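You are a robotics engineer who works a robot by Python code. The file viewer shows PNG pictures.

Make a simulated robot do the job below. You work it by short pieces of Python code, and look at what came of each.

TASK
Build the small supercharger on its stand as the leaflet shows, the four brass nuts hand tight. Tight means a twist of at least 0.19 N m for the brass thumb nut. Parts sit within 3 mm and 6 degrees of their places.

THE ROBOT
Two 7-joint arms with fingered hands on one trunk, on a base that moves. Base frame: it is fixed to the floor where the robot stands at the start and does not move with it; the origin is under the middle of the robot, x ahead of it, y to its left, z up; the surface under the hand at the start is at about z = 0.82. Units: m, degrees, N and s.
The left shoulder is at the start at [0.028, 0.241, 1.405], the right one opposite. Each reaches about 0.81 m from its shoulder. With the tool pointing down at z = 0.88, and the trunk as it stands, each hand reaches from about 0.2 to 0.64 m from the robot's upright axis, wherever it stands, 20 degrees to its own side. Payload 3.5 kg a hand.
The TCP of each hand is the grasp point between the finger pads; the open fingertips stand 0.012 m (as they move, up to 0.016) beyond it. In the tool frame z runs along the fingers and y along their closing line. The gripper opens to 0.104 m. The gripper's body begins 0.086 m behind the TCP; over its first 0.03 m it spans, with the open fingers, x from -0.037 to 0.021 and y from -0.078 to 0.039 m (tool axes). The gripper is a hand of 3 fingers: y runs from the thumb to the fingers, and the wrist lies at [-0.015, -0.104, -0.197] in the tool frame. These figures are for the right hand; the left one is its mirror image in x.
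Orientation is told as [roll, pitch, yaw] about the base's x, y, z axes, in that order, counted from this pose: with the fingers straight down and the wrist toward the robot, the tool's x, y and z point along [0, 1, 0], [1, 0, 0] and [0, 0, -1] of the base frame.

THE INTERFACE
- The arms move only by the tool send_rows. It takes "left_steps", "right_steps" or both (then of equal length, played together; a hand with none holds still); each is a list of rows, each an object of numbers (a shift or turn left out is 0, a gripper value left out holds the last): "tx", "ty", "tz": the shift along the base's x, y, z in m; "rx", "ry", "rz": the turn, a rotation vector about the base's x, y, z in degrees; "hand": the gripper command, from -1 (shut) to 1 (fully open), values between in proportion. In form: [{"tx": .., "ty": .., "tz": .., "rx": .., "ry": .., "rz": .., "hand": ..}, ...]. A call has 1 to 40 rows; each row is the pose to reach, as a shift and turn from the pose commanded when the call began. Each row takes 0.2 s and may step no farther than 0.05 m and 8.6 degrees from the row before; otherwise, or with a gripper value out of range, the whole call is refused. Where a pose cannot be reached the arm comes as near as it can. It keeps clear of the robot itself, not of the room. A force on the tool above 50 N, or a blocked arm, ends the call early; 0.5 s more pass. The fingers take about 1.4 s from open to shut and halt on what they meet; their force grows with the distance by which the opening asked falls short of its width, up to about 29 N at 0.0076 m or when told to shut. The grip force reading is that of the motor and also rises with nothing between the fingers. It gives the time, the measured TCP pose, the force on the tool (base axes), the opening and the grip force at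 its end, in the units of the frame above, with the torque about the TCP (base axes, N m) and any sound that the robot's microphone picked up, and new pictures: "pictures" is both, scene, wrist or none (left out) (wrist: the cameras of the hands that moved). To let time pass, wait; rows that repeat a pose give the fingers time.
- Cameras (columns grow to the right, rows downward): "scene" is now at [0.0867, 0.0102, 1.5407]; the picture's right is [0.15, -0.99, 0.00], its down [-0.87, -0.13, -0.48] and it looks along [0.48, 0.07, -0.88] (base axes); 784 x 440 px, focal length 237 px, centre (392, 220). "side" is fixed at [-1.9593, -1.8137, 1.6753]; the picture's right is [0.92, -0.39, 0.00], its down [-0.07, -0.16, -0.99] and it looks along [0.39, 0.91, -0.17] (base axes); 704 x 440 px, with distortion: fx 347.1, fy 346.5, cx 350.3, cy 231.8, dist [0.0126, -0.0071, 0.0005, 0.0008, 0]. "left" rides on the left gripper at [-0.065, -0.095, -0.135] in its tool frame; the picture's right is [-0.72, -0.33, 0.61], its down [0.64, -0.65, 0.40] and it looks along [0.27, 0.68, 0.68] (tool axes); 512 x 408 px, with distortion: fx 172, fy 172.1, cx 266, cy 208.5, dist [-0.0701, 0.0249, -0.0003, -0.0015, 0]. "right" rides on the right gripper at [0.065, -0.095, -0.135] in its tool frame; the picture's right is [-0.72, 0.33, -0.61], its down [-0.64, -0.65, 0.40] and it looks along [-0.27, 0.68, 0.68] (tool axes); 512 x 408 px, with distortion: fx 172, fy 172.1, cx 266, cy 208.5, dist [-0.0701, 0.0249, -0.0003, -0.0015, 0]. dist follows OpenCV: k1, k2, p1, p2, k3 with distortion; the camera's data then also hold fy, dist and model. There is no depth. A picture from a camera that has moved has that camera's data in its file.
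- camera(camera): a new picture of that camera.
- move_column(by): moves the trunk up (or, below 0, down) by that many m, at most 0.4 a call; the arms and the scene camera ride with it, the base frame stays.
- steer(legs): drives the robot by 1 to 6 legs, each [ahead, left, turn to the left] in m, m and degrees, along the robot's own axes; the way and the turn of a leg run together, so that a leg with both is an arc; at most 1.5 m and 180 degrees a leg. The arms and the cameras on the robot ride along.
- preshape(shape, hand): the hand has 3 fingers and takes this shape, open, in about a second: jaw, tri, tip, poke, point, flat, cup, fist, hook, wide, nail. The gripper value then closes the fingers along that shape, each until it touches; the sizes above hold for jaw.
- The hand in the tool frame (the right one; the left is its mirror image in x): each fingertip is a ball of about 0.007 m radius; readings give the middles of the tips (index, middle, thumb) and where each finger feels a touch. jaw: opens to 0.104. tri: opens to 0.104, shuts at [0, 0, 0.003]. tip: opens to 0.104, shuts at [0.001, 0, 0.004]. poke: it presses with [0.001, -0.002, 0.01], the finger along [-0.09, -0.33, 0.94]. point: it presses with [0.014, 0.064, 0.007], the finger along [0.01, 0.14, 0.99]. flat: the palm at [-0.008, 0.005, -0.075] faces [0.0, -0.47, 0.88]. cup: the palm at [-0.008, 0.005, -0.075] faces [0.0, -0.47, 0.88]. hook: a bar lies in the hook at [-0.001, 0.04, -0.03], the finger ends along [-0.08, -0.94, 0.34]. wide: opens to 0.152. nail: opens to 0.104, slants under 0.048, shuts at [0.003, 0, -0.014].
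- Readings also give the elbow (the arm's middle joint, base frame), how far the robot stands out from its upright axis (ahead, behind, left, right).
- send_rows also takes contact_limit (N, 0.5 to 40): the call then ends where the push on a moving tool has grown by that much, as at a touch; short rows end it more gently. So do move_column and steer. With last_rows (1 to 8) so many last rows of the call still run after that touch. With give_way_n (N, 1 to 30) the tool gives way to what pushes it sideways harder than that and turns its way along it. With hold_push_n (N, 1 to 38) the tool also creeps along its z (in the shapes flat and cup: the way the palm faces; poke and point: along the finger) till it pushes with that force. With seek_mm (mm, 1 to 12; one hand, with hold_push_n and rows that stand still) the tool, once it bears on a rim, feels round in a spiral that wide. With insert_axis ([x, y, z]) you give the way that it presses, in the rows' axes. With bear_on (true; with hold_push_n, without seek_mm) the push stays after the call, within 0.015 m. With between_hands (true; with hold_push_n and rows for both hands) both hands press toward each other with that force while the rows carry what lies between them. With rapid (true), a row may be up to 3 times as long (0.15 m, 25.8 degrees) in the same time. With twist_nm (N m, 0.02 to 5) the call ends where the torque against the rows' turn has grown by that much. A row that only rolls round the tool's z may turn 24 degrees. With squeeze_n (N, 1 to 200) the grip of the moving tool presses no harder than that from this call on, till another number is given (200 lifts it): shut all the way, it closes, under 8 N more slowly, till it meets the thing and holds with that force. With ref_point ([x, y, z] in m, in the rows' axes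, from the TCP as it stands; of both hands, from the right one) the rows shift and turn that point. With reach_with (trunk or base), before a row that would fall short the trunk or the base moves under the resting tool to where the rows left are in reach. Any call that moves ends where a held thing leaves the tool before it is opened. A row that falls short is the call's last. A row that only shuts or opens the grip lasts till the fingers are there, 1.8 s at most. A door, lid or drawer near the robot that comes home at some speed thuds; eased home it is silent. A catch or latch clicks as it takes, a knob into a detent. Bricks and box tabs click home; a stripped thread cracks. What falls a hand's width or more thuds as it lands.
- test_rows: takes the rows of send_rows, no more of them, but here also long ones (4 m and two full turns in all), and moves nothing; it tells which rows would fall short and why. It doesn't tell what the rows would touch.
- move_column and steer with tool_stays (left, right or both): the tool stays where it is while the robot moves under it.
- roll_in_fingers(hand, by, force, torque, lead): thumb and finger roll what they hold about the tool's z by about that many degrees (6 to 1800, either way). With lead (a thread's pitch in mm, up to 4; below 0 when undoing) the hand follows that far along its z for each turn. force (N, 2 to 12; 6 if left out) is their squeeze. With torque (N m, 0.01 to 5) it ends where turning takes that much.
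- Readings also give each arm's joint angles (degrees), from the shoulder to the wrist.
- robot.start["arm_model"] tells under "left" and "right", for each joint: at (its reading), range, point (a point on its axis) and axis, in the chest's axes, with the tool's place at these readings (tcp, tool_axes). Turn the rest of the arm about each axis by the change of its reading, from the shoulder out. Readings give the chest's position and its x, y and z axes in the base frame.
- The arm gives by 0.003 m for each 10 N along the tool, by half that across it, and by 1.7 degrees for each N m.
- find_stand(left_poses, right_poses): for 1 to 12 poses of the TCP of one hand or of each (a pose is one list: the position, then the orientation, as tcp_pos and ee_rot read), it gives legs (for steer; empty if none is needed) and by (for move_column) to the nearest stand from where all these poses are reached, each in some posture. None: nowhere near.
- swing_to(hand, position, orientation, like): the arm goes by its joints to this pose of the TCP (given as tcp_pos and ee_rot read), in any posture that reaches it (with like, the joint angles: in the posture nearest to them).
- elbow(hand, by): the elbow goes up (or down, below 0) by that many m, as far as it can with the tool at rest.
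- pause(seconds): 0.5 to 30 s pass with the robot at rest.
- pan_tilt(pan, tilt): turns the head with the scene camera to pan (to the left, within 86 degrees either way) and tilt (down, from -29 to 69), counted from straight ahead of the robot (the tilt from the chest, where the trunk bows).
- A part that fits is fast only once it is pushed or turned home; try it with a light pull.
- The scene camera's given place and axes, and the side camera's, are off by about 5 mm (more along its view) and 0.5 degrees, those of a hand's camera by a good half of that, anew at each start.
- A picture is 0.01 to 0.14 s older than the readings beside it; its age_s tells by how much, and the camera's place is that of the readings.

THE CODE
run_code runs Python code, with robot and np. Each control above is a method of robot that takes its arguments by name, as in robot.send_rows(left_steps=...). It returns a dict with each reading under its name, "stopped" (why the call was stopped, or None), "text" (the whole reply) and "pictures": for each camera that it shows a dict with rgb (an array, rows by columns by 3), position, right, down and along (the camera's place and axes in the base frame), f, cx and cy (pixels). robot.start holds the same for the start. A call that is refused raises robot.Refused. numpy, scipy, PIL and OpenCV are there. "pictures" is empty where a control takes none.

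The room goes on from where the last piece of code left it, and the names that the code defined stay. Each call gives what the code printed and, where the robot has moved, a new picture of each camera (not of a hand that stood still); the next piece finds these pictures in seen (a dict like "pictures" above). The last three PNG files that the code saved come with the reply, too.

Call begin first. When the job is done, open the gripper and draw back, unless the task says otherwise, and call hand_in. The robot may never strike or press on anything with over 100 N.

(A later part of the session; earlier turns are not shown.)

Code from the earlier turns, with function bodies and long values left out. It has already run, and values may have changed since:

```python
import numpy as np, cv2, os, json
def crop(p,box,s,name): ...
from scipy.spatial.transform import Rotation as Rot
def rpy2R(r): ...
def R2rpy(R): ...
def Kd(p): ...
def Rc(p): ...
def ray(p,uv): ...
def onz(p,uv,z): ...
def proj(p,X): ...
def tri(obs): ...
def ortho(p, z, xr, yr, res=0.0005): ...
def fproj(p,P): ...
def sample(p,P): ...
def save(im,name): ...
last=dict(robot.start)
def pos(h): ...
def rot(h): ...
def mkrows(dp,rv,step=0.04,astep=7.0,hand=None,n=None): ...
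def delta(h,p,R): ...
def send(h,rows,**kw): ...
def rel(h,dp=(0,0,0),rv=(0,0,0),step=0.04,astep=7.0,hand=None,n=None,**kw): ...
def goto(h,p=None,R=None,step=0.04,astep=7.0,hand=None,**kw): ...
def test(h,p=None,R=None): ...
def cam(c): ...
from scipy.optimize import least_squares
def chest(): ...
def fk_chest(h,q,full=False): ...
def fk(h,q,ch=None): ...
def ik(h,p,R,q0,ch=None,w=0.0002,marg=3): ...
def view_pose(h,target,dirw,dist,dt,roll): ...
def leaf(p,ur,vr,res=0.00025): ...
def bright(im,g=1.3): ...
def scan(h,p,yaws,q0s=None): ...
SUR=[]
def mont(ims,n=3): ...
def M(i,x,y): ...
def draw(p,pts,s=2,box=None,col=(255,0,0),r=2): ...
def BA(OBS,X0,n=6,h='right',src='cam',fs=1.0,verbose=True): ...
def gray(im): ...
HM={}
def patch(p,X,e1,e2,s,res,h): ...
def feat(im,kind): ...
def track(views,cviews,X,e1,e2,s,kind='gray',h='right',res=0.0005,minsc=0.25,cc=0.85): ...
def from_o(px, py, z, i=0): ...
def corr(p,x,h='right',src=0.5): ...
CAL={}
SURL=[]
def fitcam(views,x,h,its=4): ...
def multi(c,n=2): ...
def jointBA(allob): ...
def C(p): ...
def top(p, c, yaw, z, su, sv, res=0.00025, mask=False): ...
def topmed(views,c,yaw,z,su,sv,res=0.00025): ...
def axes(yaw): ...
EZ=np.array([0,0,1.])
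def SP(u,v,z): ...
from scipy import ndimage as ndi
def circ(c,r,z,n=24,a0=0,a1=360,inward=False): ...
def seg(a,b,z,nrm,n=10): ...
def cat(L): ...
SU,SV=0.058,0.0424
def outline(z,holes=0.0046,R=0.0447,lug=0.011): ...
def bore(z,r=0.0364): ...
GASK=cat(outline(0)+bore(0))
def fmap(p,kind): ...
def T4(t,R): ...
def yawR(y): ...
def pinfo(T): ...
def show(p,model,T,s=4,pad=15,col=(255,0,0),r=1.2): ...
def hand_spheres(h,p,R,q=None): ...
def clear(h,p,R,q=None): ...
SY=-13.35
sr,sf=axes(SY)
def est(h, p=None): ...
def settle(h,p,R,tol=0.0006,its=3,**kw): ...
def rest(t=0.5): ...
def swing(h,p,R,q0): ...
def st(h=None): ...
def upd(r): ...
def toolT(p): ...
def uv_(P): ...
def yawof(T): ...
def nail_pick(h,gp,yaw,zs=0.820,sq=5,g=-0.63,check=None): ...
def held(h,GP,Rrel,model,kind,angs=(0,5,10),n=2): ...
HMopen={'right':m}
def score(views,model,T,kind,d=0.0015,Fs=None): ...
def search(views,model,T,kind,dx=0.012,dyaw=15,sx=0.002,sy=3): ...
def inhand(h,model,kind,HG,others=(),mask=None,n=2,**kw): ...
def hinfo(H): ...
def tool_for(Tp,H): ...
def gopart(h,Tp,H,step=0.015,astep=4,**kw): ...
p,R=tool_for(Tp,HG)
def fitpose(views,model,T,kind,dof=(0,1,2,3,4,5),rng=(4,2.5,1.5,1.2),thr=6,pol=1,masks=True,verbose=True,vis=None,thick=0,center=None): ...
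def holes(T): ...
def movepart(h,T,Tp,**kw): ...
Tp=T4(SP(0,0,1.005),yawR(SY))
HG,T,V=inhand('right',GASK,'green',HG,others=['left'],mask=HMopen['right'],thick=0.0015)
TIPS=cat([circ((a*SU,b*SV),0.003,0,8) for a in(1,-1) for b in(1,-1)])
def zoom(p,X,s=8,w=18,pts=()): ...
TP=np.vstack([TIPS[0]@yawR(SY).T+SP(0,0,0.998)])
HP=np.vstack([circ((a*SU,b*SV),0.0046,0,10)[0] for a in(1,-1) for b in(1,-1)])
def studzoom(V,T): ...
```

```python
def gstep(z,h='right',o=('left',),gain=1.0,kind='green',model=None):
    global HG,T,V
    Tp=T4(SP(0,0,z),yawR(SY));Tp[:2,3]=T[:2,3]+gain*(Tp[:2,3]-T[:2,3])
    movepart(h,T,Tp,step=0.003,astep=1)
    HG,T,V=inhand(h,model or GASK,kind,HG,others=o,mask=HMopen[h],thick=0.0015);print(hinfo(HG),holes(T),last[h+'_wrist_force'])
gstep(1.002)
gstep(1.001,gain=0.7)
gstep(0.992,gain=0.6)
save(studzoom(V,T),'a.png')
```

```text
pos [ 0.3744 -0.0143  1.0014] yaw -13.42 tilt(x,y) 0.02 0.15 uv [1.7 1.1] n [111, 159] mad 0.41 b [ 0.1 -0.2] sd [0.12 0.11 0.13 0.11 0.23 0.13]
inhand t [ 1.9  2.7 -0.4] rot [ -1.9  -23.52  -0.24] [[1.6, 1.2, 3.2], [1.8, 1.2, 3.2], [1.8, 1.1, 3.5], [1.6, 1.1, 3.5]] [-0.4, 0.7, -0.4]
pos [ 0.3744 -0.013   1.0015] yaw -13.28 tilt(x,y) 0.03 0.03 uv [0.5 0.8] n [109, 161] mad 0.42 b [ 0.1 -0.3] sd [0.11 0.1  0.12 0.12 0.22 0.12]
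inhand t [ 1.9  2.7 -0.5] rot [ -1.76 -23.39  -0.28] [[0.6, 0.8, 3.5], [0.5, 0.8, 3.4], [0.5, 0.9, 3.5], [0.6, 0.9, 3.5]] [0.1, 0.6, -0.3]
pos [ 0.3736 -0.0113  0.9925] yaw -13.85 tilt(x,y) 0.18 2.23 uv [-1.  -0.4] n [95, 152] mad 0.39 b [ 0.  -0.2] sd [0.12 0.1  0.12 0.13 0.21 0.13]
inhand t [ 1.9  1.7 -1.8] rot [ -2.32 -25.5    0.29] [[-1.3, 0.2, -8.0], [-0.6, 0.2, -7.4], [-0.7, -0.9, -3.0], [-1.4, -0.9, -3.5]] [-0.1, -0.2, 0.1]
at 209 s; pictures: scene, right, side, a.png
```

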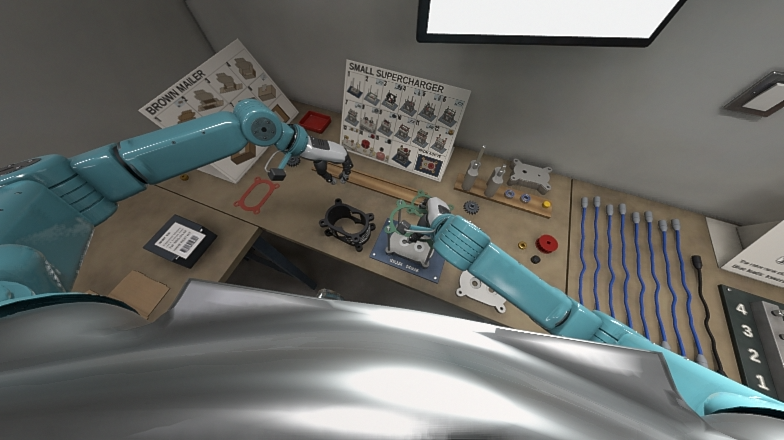

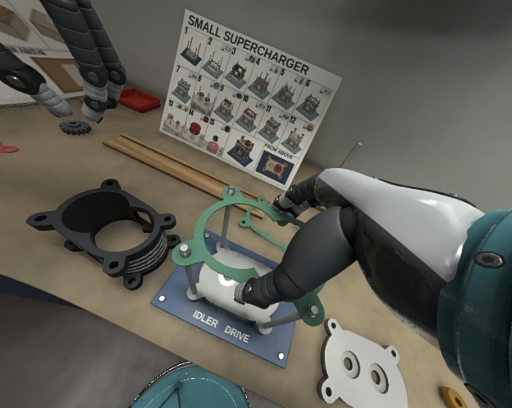

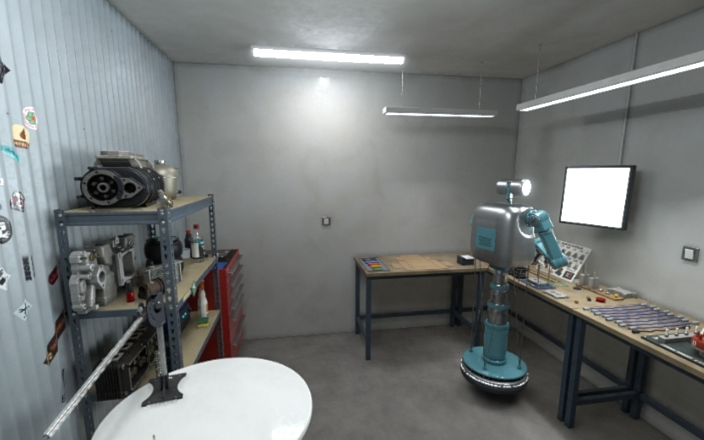

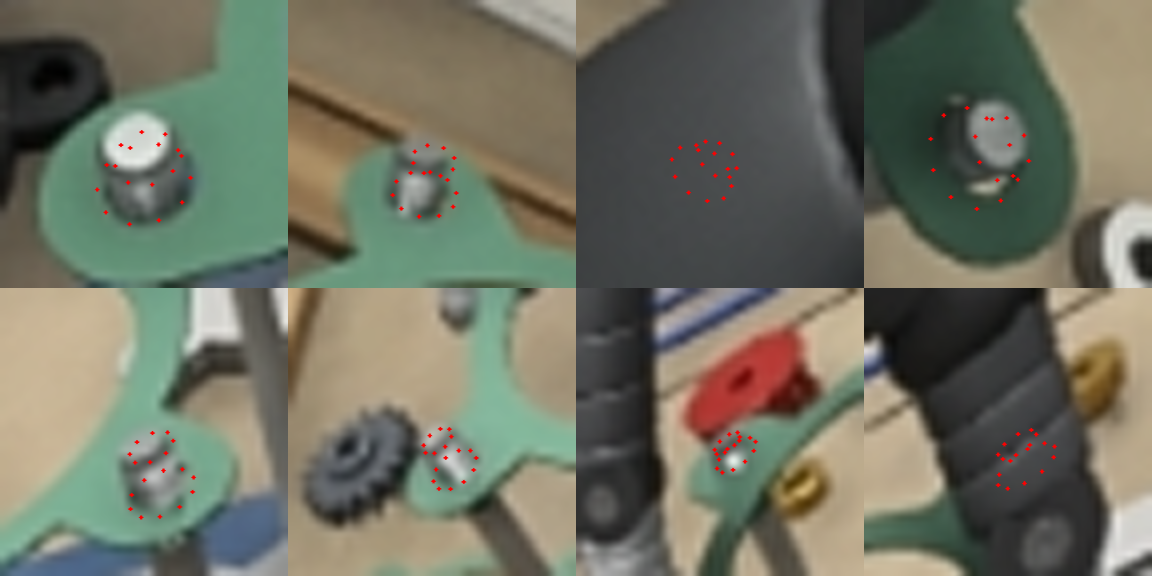

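```python
gstep(0.980,gain=0.6);gstep(0.968,gain=0.6)
def rollabout(h,c,axis,deg,astep=2,**kw): return rel(h,(0,0,0),np.array(axis)*deg,astep=astep,ref_point=[float(a) for a in np.array(c)-pos(h)],**kw)
for i in range(4):
    T0=T.copy()
    rollabout('right',T[:3,3],sf,-6);st('right')
    p=multi('right');p['mask']=HMopen['right'];V=[C(p),C(multi('left'))]
    Ts=[fitpose(V,GASK,T4(T0[:3,3],Rot.from_rotvec(sf*np.radians(-a)).as_matrix()@T0[:3,:3]),'green',thick=0.0015,verbose=False) for a in (0,3,6)]
    Fs=[fmap(v,'green') for v in V];T=max(Ts,key=lambda t:score(V,GASK,t,'green',Fs=Fs));HG=np.linalg.inv(toolT(p))@T
    print(pinfo(T),hinfo(HG),holes(T))
    if max(abs(np.array(last['right_wrist_force'])))>6 or last['stopped']: break
save(mont([show(v,GASK,T,pad=30) for v in V],2),'a.png')
```

```text
pos [ 0.3743 -0.0115  0.979 ] yaw -12.29 tilt(x,y) 1.00 3.56 uv [-0.9  0.4] n [95, 124] mad 0.40 b [-0.1 -0.2] sd [0.11 0.1  0.14 0.16 0.23 0.13]
inhand t [ 2.2  2.6 -0.5] rot [ -2.08 -29.34  -0.53] [[0.0, -0.7, -22.6], [-1.6, -0.7, -22.9], [-1.8, 1.4, -15.4], [-0.3, 1.4, -15.1]] [-1.1, 1.2, 0.6]
pos [ 0.3739 -0.0123  0.9691] yaw -14.00 tilt(x,y) -0.46 0.27 uv [-0.1  0.2] n [86, 135] mad 0.46 b [-0.1 -0.3] sd [0.17 0.15 0.2  0.2  0.34 0.21]
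inhand t [2.4 2.1 0.2] rot [ -2.51 -29.58   0.18] [[-0.5, 0.9, -29.4], [0.4, 0.9, -28.7], [0.4, -0.5, -28.4], [-0.5, -0.5, -29.1]] [-0.7, 1.9, 0.0]
right [0.3705, -0.0144, 0.9684] [23.3, 1.8, -13.6] F [0.0, 2.6, 0.1] Fm None M [0.02, 0.03, 0.06] w 0.0824 g 9.3 touch [[0.0059, 0.0465, -0.0008], [-0.0101, 0.0469, -0.0081], [-0.0001, -0.0415, -0.0001]] q [18, 21, -60, 116, -6, -78, 87] stop None
pos [ 0.374  -0.0128  0.9695] yaw -13.23 tilt(x,y) -0.84 1.45 inhand t [ 2.7  2.4 -0.5] rot [ -2.79 -24.55  -0.89] [[0.5, 0.3, -30.6], [0.3, 0.3, -28.9], [0.3, 0.5, -26.4], [0.5, 0.5, -28.1]]
right [0.3702, -0.0155, 0.9668] [17.4, 2.0, -13.5] F [0.2, 1.5, 0.1] Fm None M [-0.04, 0.01, 0.03] w 0.0821 g 9.0 touch [[0.0066, 0.0469, -0.0006], [-0.0098, 0.0472, -0.0075], [0.0011, -0.0425, 0.0009]] q [21, 18, -61, 115, -6, -85, 84] stop None
pos [ 0.3735 -0.0128  0.9688] yaw -13.28 tilt(x,y) 0.59 6.15 inhand t [ 3.2  2.2 -0.6] rot [ -2.84 -23.46  -0.58] [[0.9, -0.1, -36.0], [0.8, -0.1, -34.8], [0.1, -0.1, -22.4], [0.2, -0.1, -23.6]]
right [0.3706, -0.0143, 0.9691] [11.6, 2.0, -13.7] F [1.1, 1.1, -0.4] Fm None M [0.06, -0.01, 0.04] w 0.0821 g 8.5 touch [[0.0076, 0.0468, -0.0016], [-0.011, 0.0475, -0.007], [0.0003, -0.0416, -0.0001]] q [24, 15, -63, 112, -6, -91, 82] stop None
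pos [ 0.3736 -0.0123  0.9701] yaw -13.13 tilt(x,y) 0.43 6.66 inhand t [ 3.3  2.1 -0.9] rot [ -3.03 -18.24  -0.75] [[0.5, -0.2, -35.4], [0.2, -0.2, -33.7], [-0.6, -0.0, -20.4], [-0.3, -0.0, -22.0]]
right [0.371, -0.0141, 0.9686] [5.4, 2.0, -14.0] F [0.4, 1.4, -1.5] Fm None M [0.04, -0.04, -0.06] w 0.0805 g 8.9 touch [[0.0073, 0.0472, -0.0032], [-0.0099, 0.0468, -0.0049], [-0.0005, -0.042, -0.0002]] q [26, 12, -64, 109, -7, -97, 79] stop None
pos [ 0.3741 -0.0116  0.9698] yaw -13.14 tilt(x,y) 0.29 8.41 inhand t [ 3.2  2.1 -1.7] rot [ -3.62 -13.71  -0.77] [[0.0, 0.2, -37.8], [-0.3, 0.2, -35.3], [-1.5, 0.1, -18.6], [-1.2, 0.2, -21.1]]
at 215 s; pictures: scene, right, side, a.png
```

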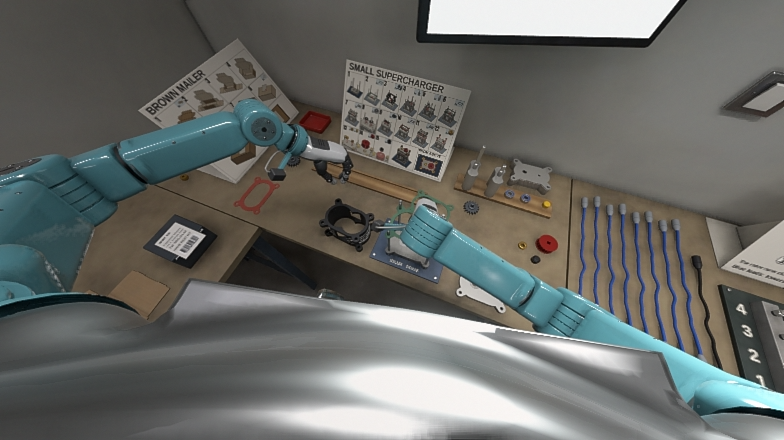

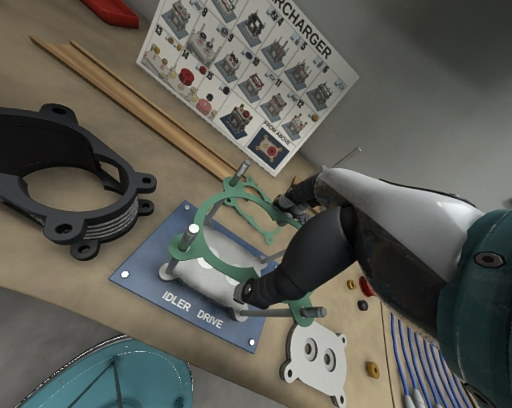

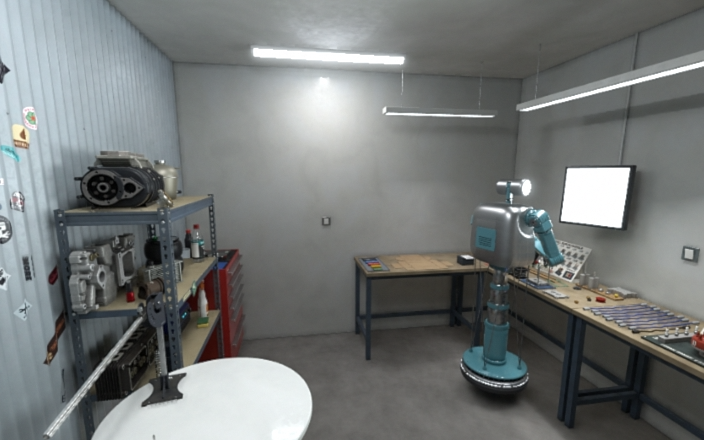

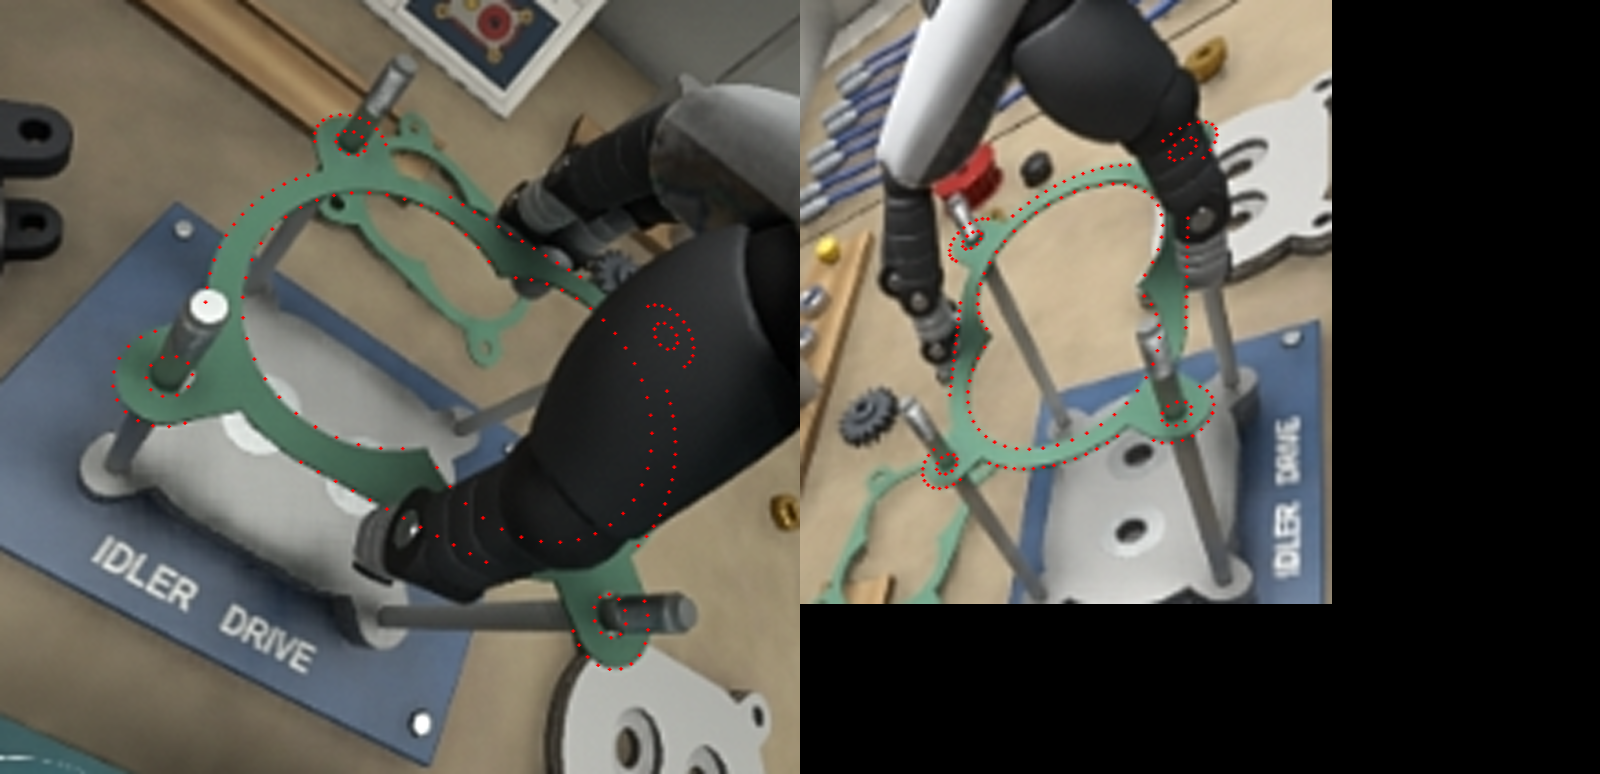

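```python
def refit(T0,angs=(0,),h='right',o=('left',),kind='green',model=None):
    global T,V,HG
    model=model or GASK
    p=multi(h);p['mask']=HMopen[h];V=[C(p)]+[C(multi(x)) for x in o]
    Ts=[fitpose(V,model,T4(T0[:3,3],Rot.from_rotvec(sf*np.radians(-a)).as_matrix()@T0[:3,:3]),kind,thick=0.0015,verbose=False) for a in angs]
    Fs=[fmap(v,kind) for v in V];T=max(Ts,key=lambda t:score(V,model,t,kind,Fs=Fs));HG=np.linalg.inv(toolT(p))@T
    print(pinfo(T),(uv_(T[:3,3])[:2]*1000).round(1),hinfo(HG),'F',last[h+'_wrist_force'])
for i in range(2):
    rollabout('right',T[:3,3],sf,-5);refit(T,(0,3))
Tp=T4(SP(0,0,0.965),yawR(SY));movepart('right',T,Tp,step=0.003,astep=1.5);refit(Tp,(0,3));st('right')
for z in (0.945,0.925,0.905,0.885,0.868):
    Tp=T4(SP(0,0,z),yawR(SY));Tp[:2,3]=0.3*T[:2,3]+0.7*Tp[:2,3]
    movepart('right',T,Tp,step=0.004,astep=1,contact_limit=5)
    refit(T4(toolT(multi('right',1))@HG[:,3],np.eye(3))[:3,3:4].ravel() is None or Tp,(0,3)) if False else None
    refit(toolT(multi('right',1))@HG,(0,3))
    if last['stopped']: break
st('right');save(mont([show(v,GASK,T,pad=30) for v in V],2),'a.png')
```

```text
pos [ 0.374  -0.0123  0.9697] yaw -13.27 tilt(x,y) 0.06 8.71 [-0.1  0.2] inhand t [ 3.3  2.3 -1. ] rot [-3.88 -8.92 -0.87] F [0.3, 1.5, -1.6]
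pos [ 0.3743 -0.0125  0.9695] yaw -13.16 tilt(x,y) 0.39 8.60 [0.  0.7] inhand t [ 3.3  1.8 -2.7] rot [-3.33 -4.15 -1.13] F [1.1, 1.0, -0.7]
pos [ 0.3732 -0.0118  0.9666] yaw -13.64 tilt(x,y) 0.38 6.03 [-0.4 -0.6] inhand t [ 3.3  2.2 -2.5] rot [-4.25 -9.92 -0.65] F [2.3, 0.4, -0.2]
right [0.3703, -0.014, 0.9635] [4.0, 3.2, -14.4] F [2.3, 0.4, -0.2] Fm None M [0.03, -0.01, -0.07] w 0.08 g 8.8 touch [[0.0057, 0.0471, -0.004], [-0.0099, 0.0465, -0.0059], [0.0, -0.0421, 0.0001]] q [26, 11, -64, 108, -6, -98, 78] stop None
pos [ 0.3736 -0.0126  0.9445] yaw -13.15 tilt(x,y) 1.41 0.69 [ 0.3 -0. ] inhand t [ 3.5  2.2 -2.4] rot [ -3.19 -10.58  -0.79] F [0.5, 1.6, 1.1]
pos [ 0.3739 -0.0124  0.9265] yaw -12.84 tilt(x,y) -0.94 -0.07 [0.  0.2] inhand t [ 3.2  2.1 -2.1] rot [ -4.03 -10.48  -1.32] F [1.1, 0.0, 0.1]
pos [ 0.3727 -0.0129  0.9036] yaw -13.11 tilt(x,y) -0.74 -1.24 [ 0.8 -0.9] inhand t [ 3.5  1.8 -2.6] rot [-4.09 -9.2  -1.17] F [0.7, 0.9, 0.1]
>> stopped in row 3 (right hand): the force on the tool changed by as much as was asked; the commanded pose now lies on the row's line, as far along as the tool got
STOPPED: stopped in row 3 (right hand): the force on the tool changed by as much as was asked; the commanded pose now lies on the row's line, as far along as the tool got
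pos [ 0.374  -0.0126  0.8988] yaw -12.89 tilt(x,y) 2.01 6.59 [0.2 0.4] inhand t [ 2.7  1.8 -1.7] rot [ -3.83 -17.14  -1.6 ] F [1.6, 0.5, -0.8]
right [0.3711, -0.0153, 0.8977] [10.2, 4.3, -14.4] F [1.6, 0.5, -0.8] Fm None M [0.01, -0.01, 0.03] w 0.0826 g 8.3 touch [[0.0062, 0.0467, -0.0043], [-0.0111, 0.0473, -0.0084], [-0.0001, -0.0423, 0.0006]] q [21, 14, -64, 99, -8, -80, 84] stop stopped in row 3 (right hand): the force on the tool changed by as much as was asked; the commanded pose now lies on the row's line, as far along as the tool got
at 225 s; pictures: scene, right, side, a.png
```

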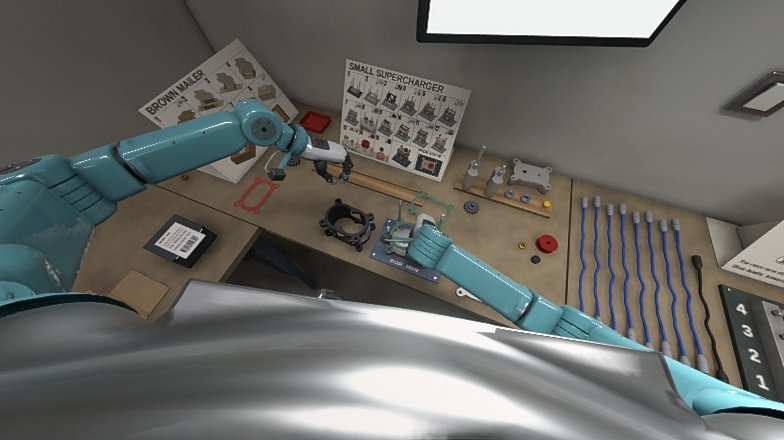

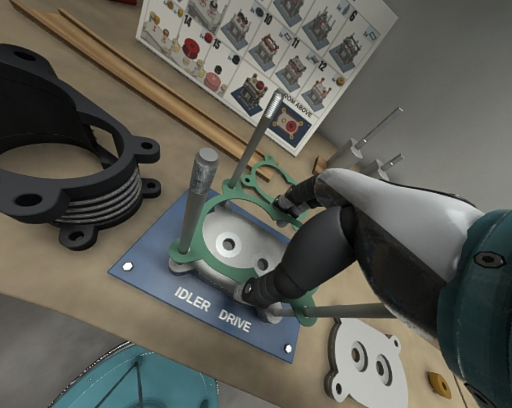

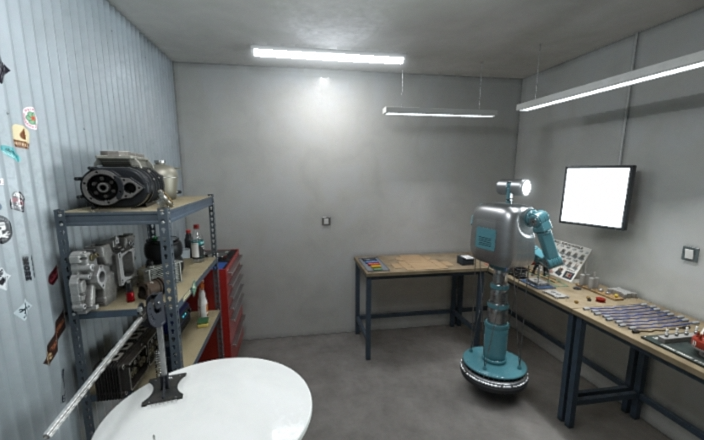

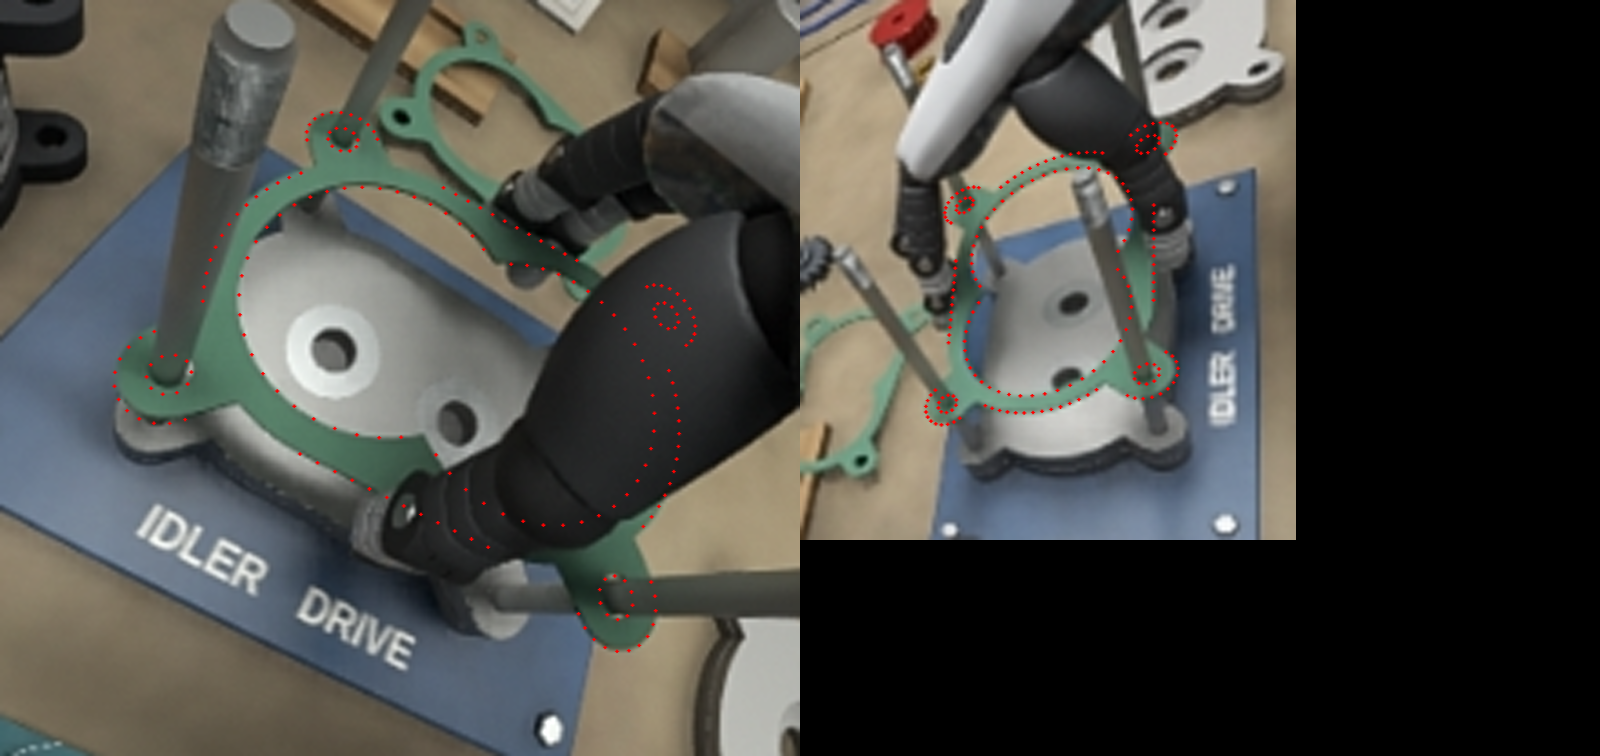

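```python
send('right',[{'hand':1}]*3);st('right')
rel('right',-0.004*sr+[0,0,0.03],step=0.01,contact_limit=6);st('right')
rel('right',(0,0,0.11),step=0.02,contact_limit=6);st('right')
refit(T4(SP(0,0,0.851),yawR(SY)))
save(mont([show(v,GASK,T,pad=30) for v in V],2),'a.png')
```

```text
right [0.3712, -0.0154, 0.8979] [10.2, 4.3, -14.4] F [-0.3, -0.7, -0.6] Fm [0.05, 0.09, 0.01] M [0.01, -0.01, -0.01] w 0.0985 g 0.2 touch None q [20, 14, -64, 99, -8, -80, 84] stop None
right [0.3714, -0.0105, 0.9279] [10.3, 4.2, -14.5] F [0.5, 0.1, -0.2] Fm None M [-0.05, 0.05, -0.02] w 0.0985 g 0.1 touch None q [22, 13, -62, 104, -7, -86, 82] stop None
right [0.3704, -0.0089, 1.0376] [10.2, 4.3, -14.5] F [0.7, 0.5, 0.0] Fm None M [-0.01, -0.02, -0.02] w 0.0985 g 0.1 touch None q [28, 10, -58, 119, -1, -106, 76] stop None
pos [ 0.3741 -0.0115  0.8646] yaw -13.06 tilt(x,y) 6.14 -4.11 [-0.9  0.2] inhand t [-32.4  17.2 169.6] rot [ 2.73 -7.76 -1.12] F [0.7, 0.5, 0.0]
at 237 s; pictures: scene, right, side, a.png
```

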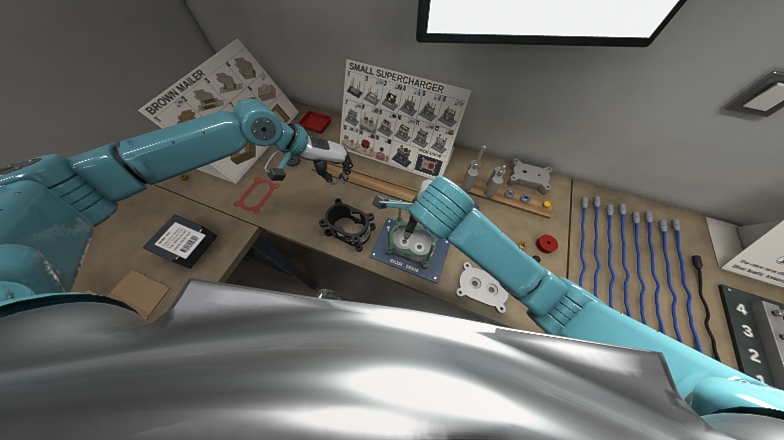

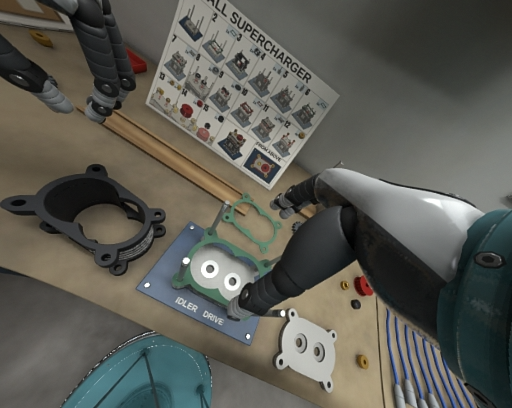

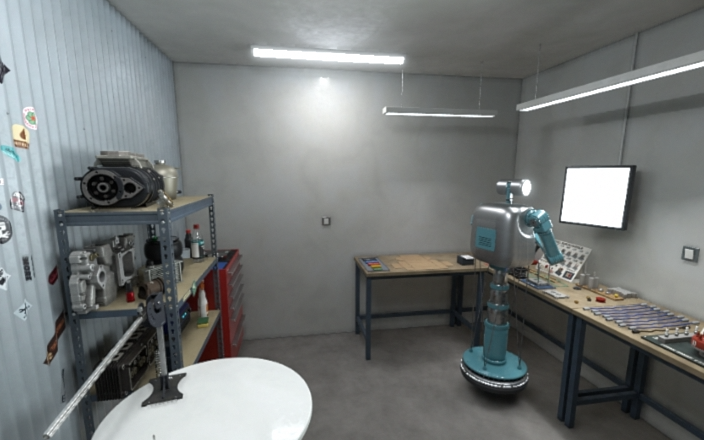

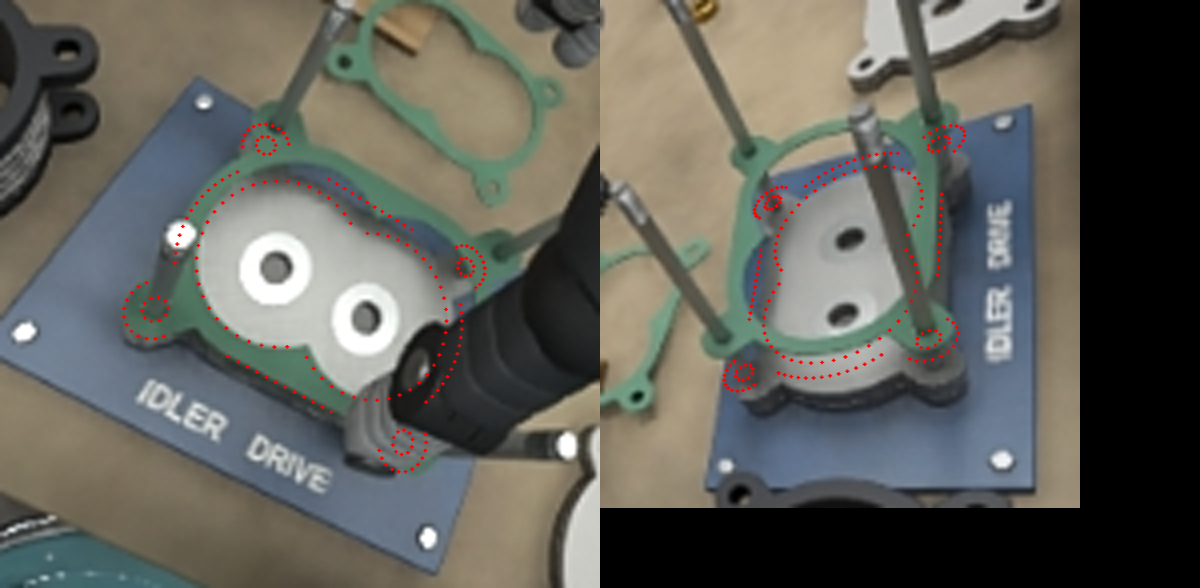

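```python
def searchtilt(V,model,kind,zs,amax=12):
    Fs=[fmap(v,kind) for v in V];best=(-1e9,None)
    for z in zs:
        for a in range(-amax,amax+1,3):
            for b in range(-amax,amax+1,3):
                U=T4(SP(0,0,z),Rot.from_rotvec(np.radians(sf*a+sr*b)).as_matrix()@yawR(SY));s=score(V,model,U,kind,Fs=Fs)
                if s>best[0]:best=(s,U)
    return fitpose(V,model,best[1],kind,thick=0.0015)
T=searchtilt(V,GASK,'green',np.arange(0.85,0.905,0.003));print(holes(T))
```

```text
pos [ 0.3724 -0.0114  0.8879] yaw -13.19 tilt(x,y) -8.52 3.75 uv [-0.6 -1.5] n [103, 146] mad 0.47 b [-0.1 -0.1] sd [0.17 0.25 0.38 0.3  0.6  0.21]
[[-0.4, -0.8, -118.6], [-0.7, -1.9, -105.0], [-0.7, -2.1, -101.6], [-0.5, -1.1, -115.2]]
at 237 s; pictures: none, as the robot has not moved
```

```python
goto('right',SP(0,0.0,1.04),[0,0,SY])
r=upd(robot.preshape(shape='poke',hand='right'));print(last['right_fingertips'])
PK=np.array([0.001,-0.002,0.01]);Rs=rpy2R([0,0,SY])
tp=SP(0.002,0.036,0.895)-Rs@PK
print(clear('right',tp-[0,0,0.02],Rs))
goto('right',tp+[0,0,0.13],Rs);goto('right',tp+[0,0,0.02],Rs,step=0.025);settle('right',tp+[0,0,0.008],Rs,tol=0.001)
rel('right',(0,0,-0.024),step=0.003,contact_limit=5);st('right')
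V=[C(multi('left'))];T=searchtilt(V,GASK,'green',np.arange(0.85,0.895,0.003));print(holes(T))
save(show(V[0],GASK,T,pad=30),'a.png')
```

```text
[[0.0016, 0.0066, 0.0045], [-0.0093, -0.0022, -0.0456], [0.0112, 0.0021, -0.039]]
{'studs': (0.007, 9), 'leaf': (0.213, 2)}
goto err [-0.0006  0.0019 -0.0037] [-0.1 -0.1  0.3]
goto err [ 0.0001 -0.0001  0.0065] [ 0.  -0.3 -0.2]
right [0.4087, -0.0229, 0.8897] [0.0, 0.2, -13.3] F [-0.1, -0.7, 0.0] Fm None M [0.01, -0.01, -0.01] w 0.0 g 0.0 touch None q [28, 9, -67, 88, -9, -84, 80] stop None
pos [ 0.3724 -0.0032  0.8625] yaw -12.94 tilt(x,y) -1.00 -1.21 uv [-8.6 -3.4] n [133] mad 0.28 b [0.2] sd [0.12 0.71 0.86 0.33 0.38 0.21]
[[-8.3, -3.9, -134.7], [-8.9, -3.9, -133.6], [-8.9, -3.0, -136.4], [-8.3, -3.0, -137.5]]
at 245 s; pictures: scene, right, side, a.png
```

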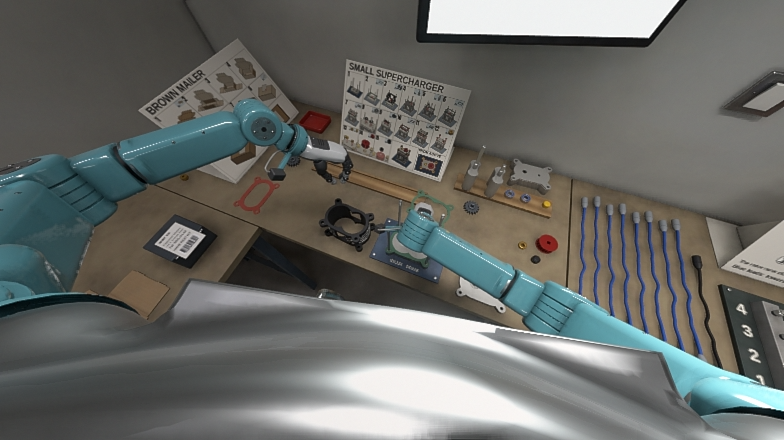

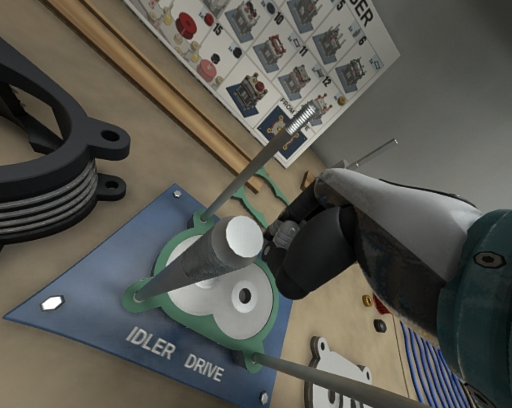

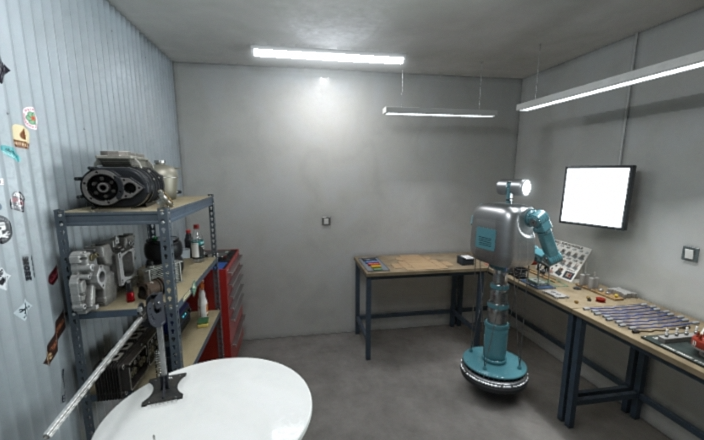

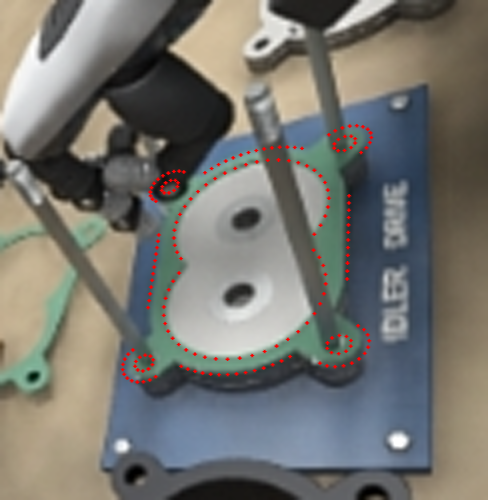

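```python
pr=multi('right');V=[C(pr),V[0]]
T=fitpose(V,GASK,T4(SP(0,0,0.851),yawR(SY)),'green',thick=0.0015);print(holes(T))
a=mont([show(v,GASK,T,pad=20,s=3) for v in V],2)
rel('right',(0,0,0.16),step=0.02,contact_limit=6)
goto('right',[0.42,-0.22,1.05],[0,0,30]);r=upd(robot.preshape(shape='jaw',hand='right'))
# housing views
goto('left',[0.47,0.22,1.0],[0,0,-13]);h1=multi('left')
goto('left',[0.45,0.33,0.97],[0,0,-60]);h2=multi('left')
goto('left',[0.42,0.33,0.97],[0,0,-13]);h3=multi('left')
save(a,'a.png');save(mont([h1['rgb'],h2['rgb'],h3['rgb']]),'b.png')
```

```text
pos [ 0.3723 -0.0118  0.8525] yaw -13.25 tilt(x,y) -1.49 1.51 uv [-0.2 -1.5] n [100, 141] mad 0.52 b [0.  0.2] sd [0.11 0.16 0.47 0.37 0.67 0.19]
[[-0.2, -1.6, -148.0], [-0.3, -1.6, -145.4], [-0.3, -1.5, -143.1], [-0.2, -1.4, -145.7]]
at 265 s; pictures: scene, right, left, side, a.png, b.png
```

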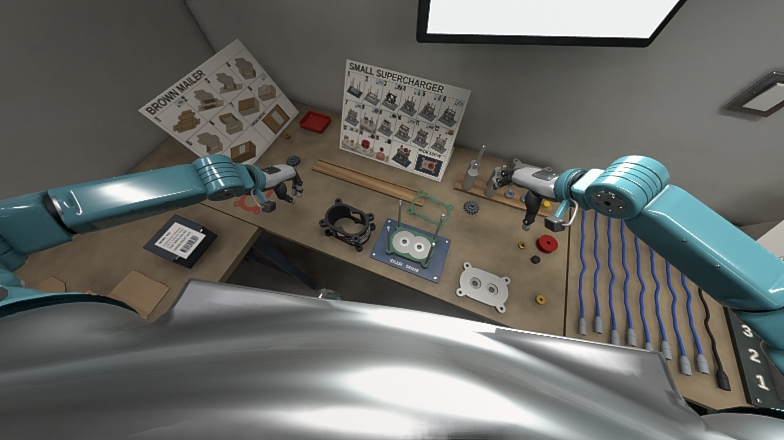

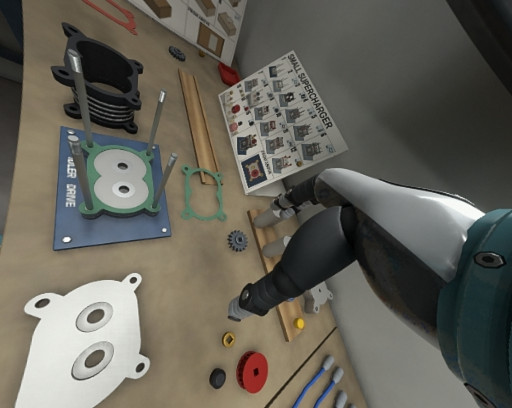

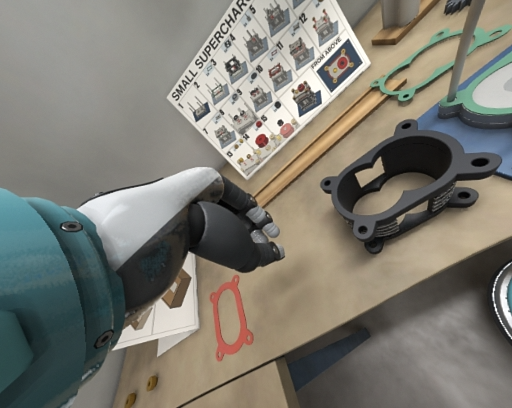

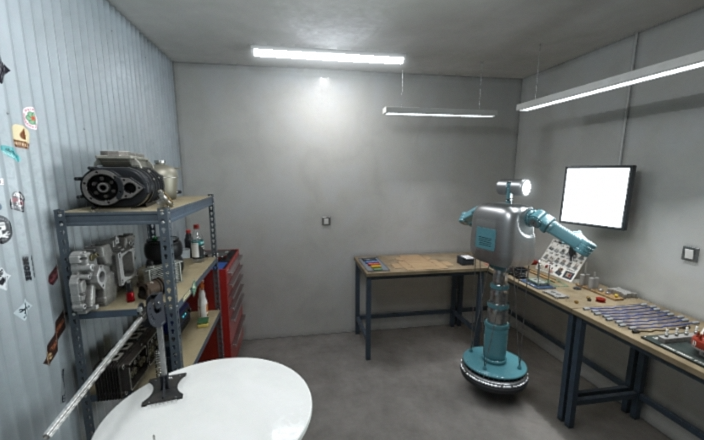

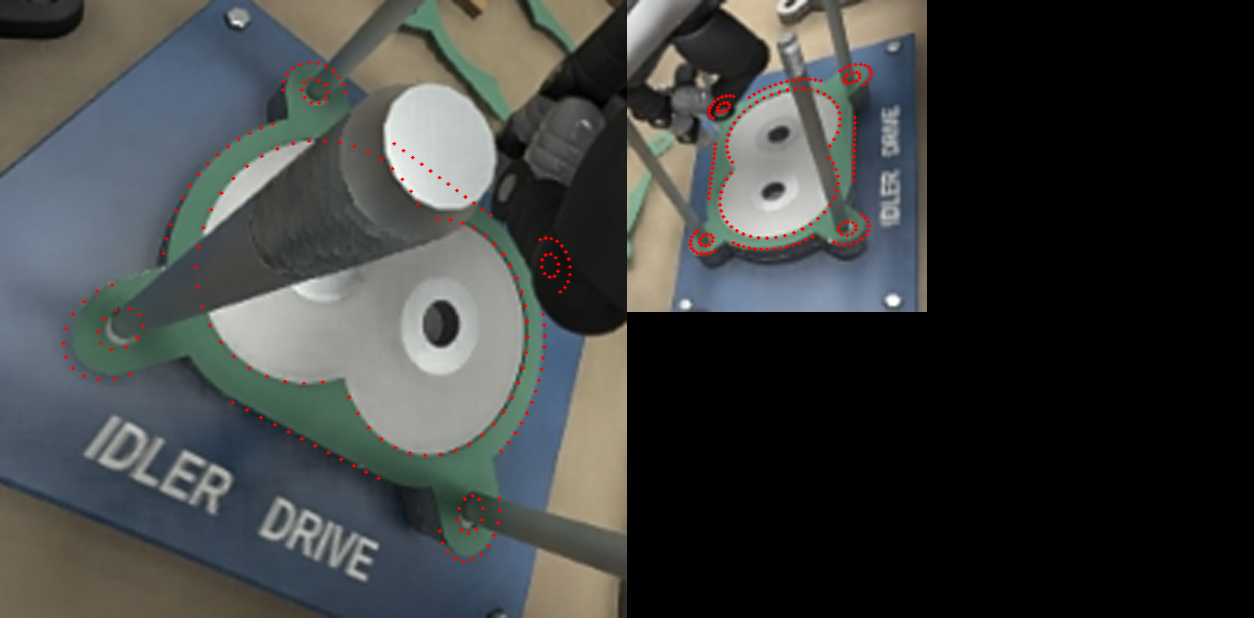

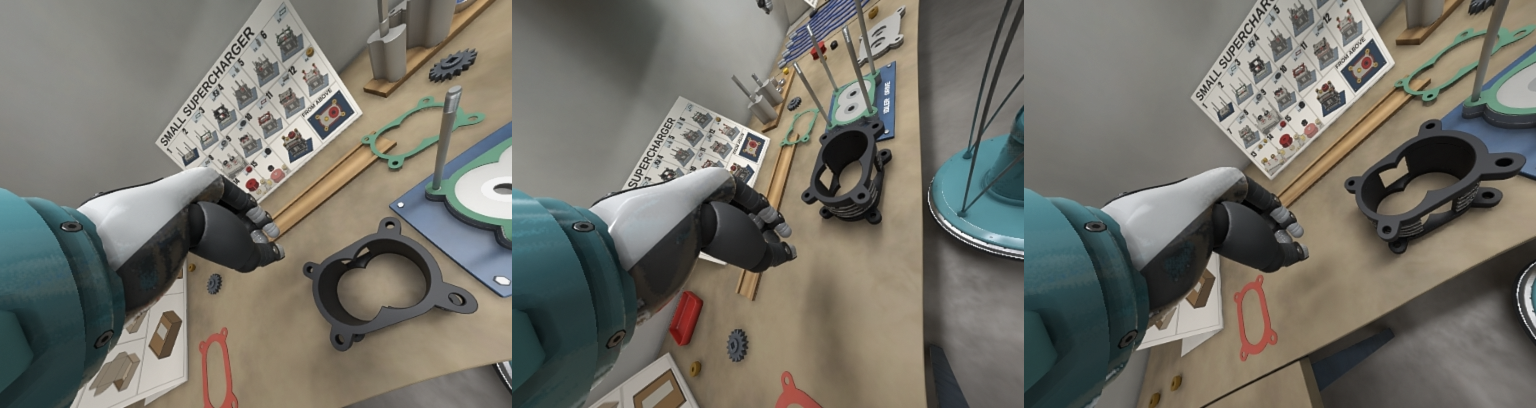

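```python
HV=[C(p) for p in (h1,h2,h3,SUR[3],SUR[4],SUR[5],SUR[7],SURL[9],SURL[8],SURL[0])]
X1=tri([(C(h1),(459,298)),(C(h3),(480,161)),(C(SURL[9]),(447,235))]);X2=tri([(C(h1),(307,269)),(C(h3),(327,184)),(C(SURL[9]),(332,259))]);print(X1,X2)
d=X2[0]-X1[0];yw=np.degrees(np.arctan2(d[1],d[0]))-np.degrees(np.arctan2(SU,SV));print(yw)
TH=fitpose(HV,GASK,T4((X1[0]+X2[0])/2,yawR(yw)),'dark',pol=0,dof=(0,1,2,5),thr=3)
def planeview(p,O,e1,e2,a,b,res=0.0003):
    us=np.arange(a[0],a[1],res);vs=np.arange(b[1],b[0],-res);U,W=np.meshgrid(us,vs)
    return sample(p,O+U.reshape(-1,1)*e1+W.reshape(-1,1)*e2).reshape(len(vs),len(us),3)
def gam(im,g=0.55): return (255*(im/255.)**g).astype(np.uint8)
O=TH[:3,3].copy();O[2]=0.82;hx,hy=TH[:3,0],TH[:3,1]
ims=[planeview(C(h3),O-hy*0.0447,hx,EZ,(-0.08,0.08),(-0.005,0.09)),planeview(C(h3),O+hy*0.0364,hx,EZ,(-0.08,0.08),(-0.005,0.09)),
planeview(corr(dict(robot.start['pictures']['left']),CAL['left'],'left',0),O-hy*0.0447,hx,EZ,(-0.08,0.08),(-0.005,0.09)),top(C(h1),TH[:3,3],yawof(TH),TH[2,3],0.08,0.0575,0.0003)]
save(gam(mont(ims,2)),'a.png')
```

```text
(array([0.346 , 0.1485, 0.9007]), [[-1.0, 0.8], [1.3, -0.3], [-0.5, -0.7]]) (array([0.4643, 0.2334, 0.8968]), [[1.6, 0.3], [-0.9, -0.2], [-0.5, 0.3]])
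-18.166740078830657
pos [0.4046 0.1904 0.899 ] yaw -18.64 tilt(x,y) 0.00 0.00 uv [-204.4  -16.7] n [187, 186, 191, 118, 189, 194, 194, 193, 191, 194] mad 0.32 b [-0.1  0.1 -0.  -0.2  0.   0.   0.  -0.1 -0.1 -0. ] sd [0.03 0.03 0.05 0.04]
at 265 s; pictures: a.png
```

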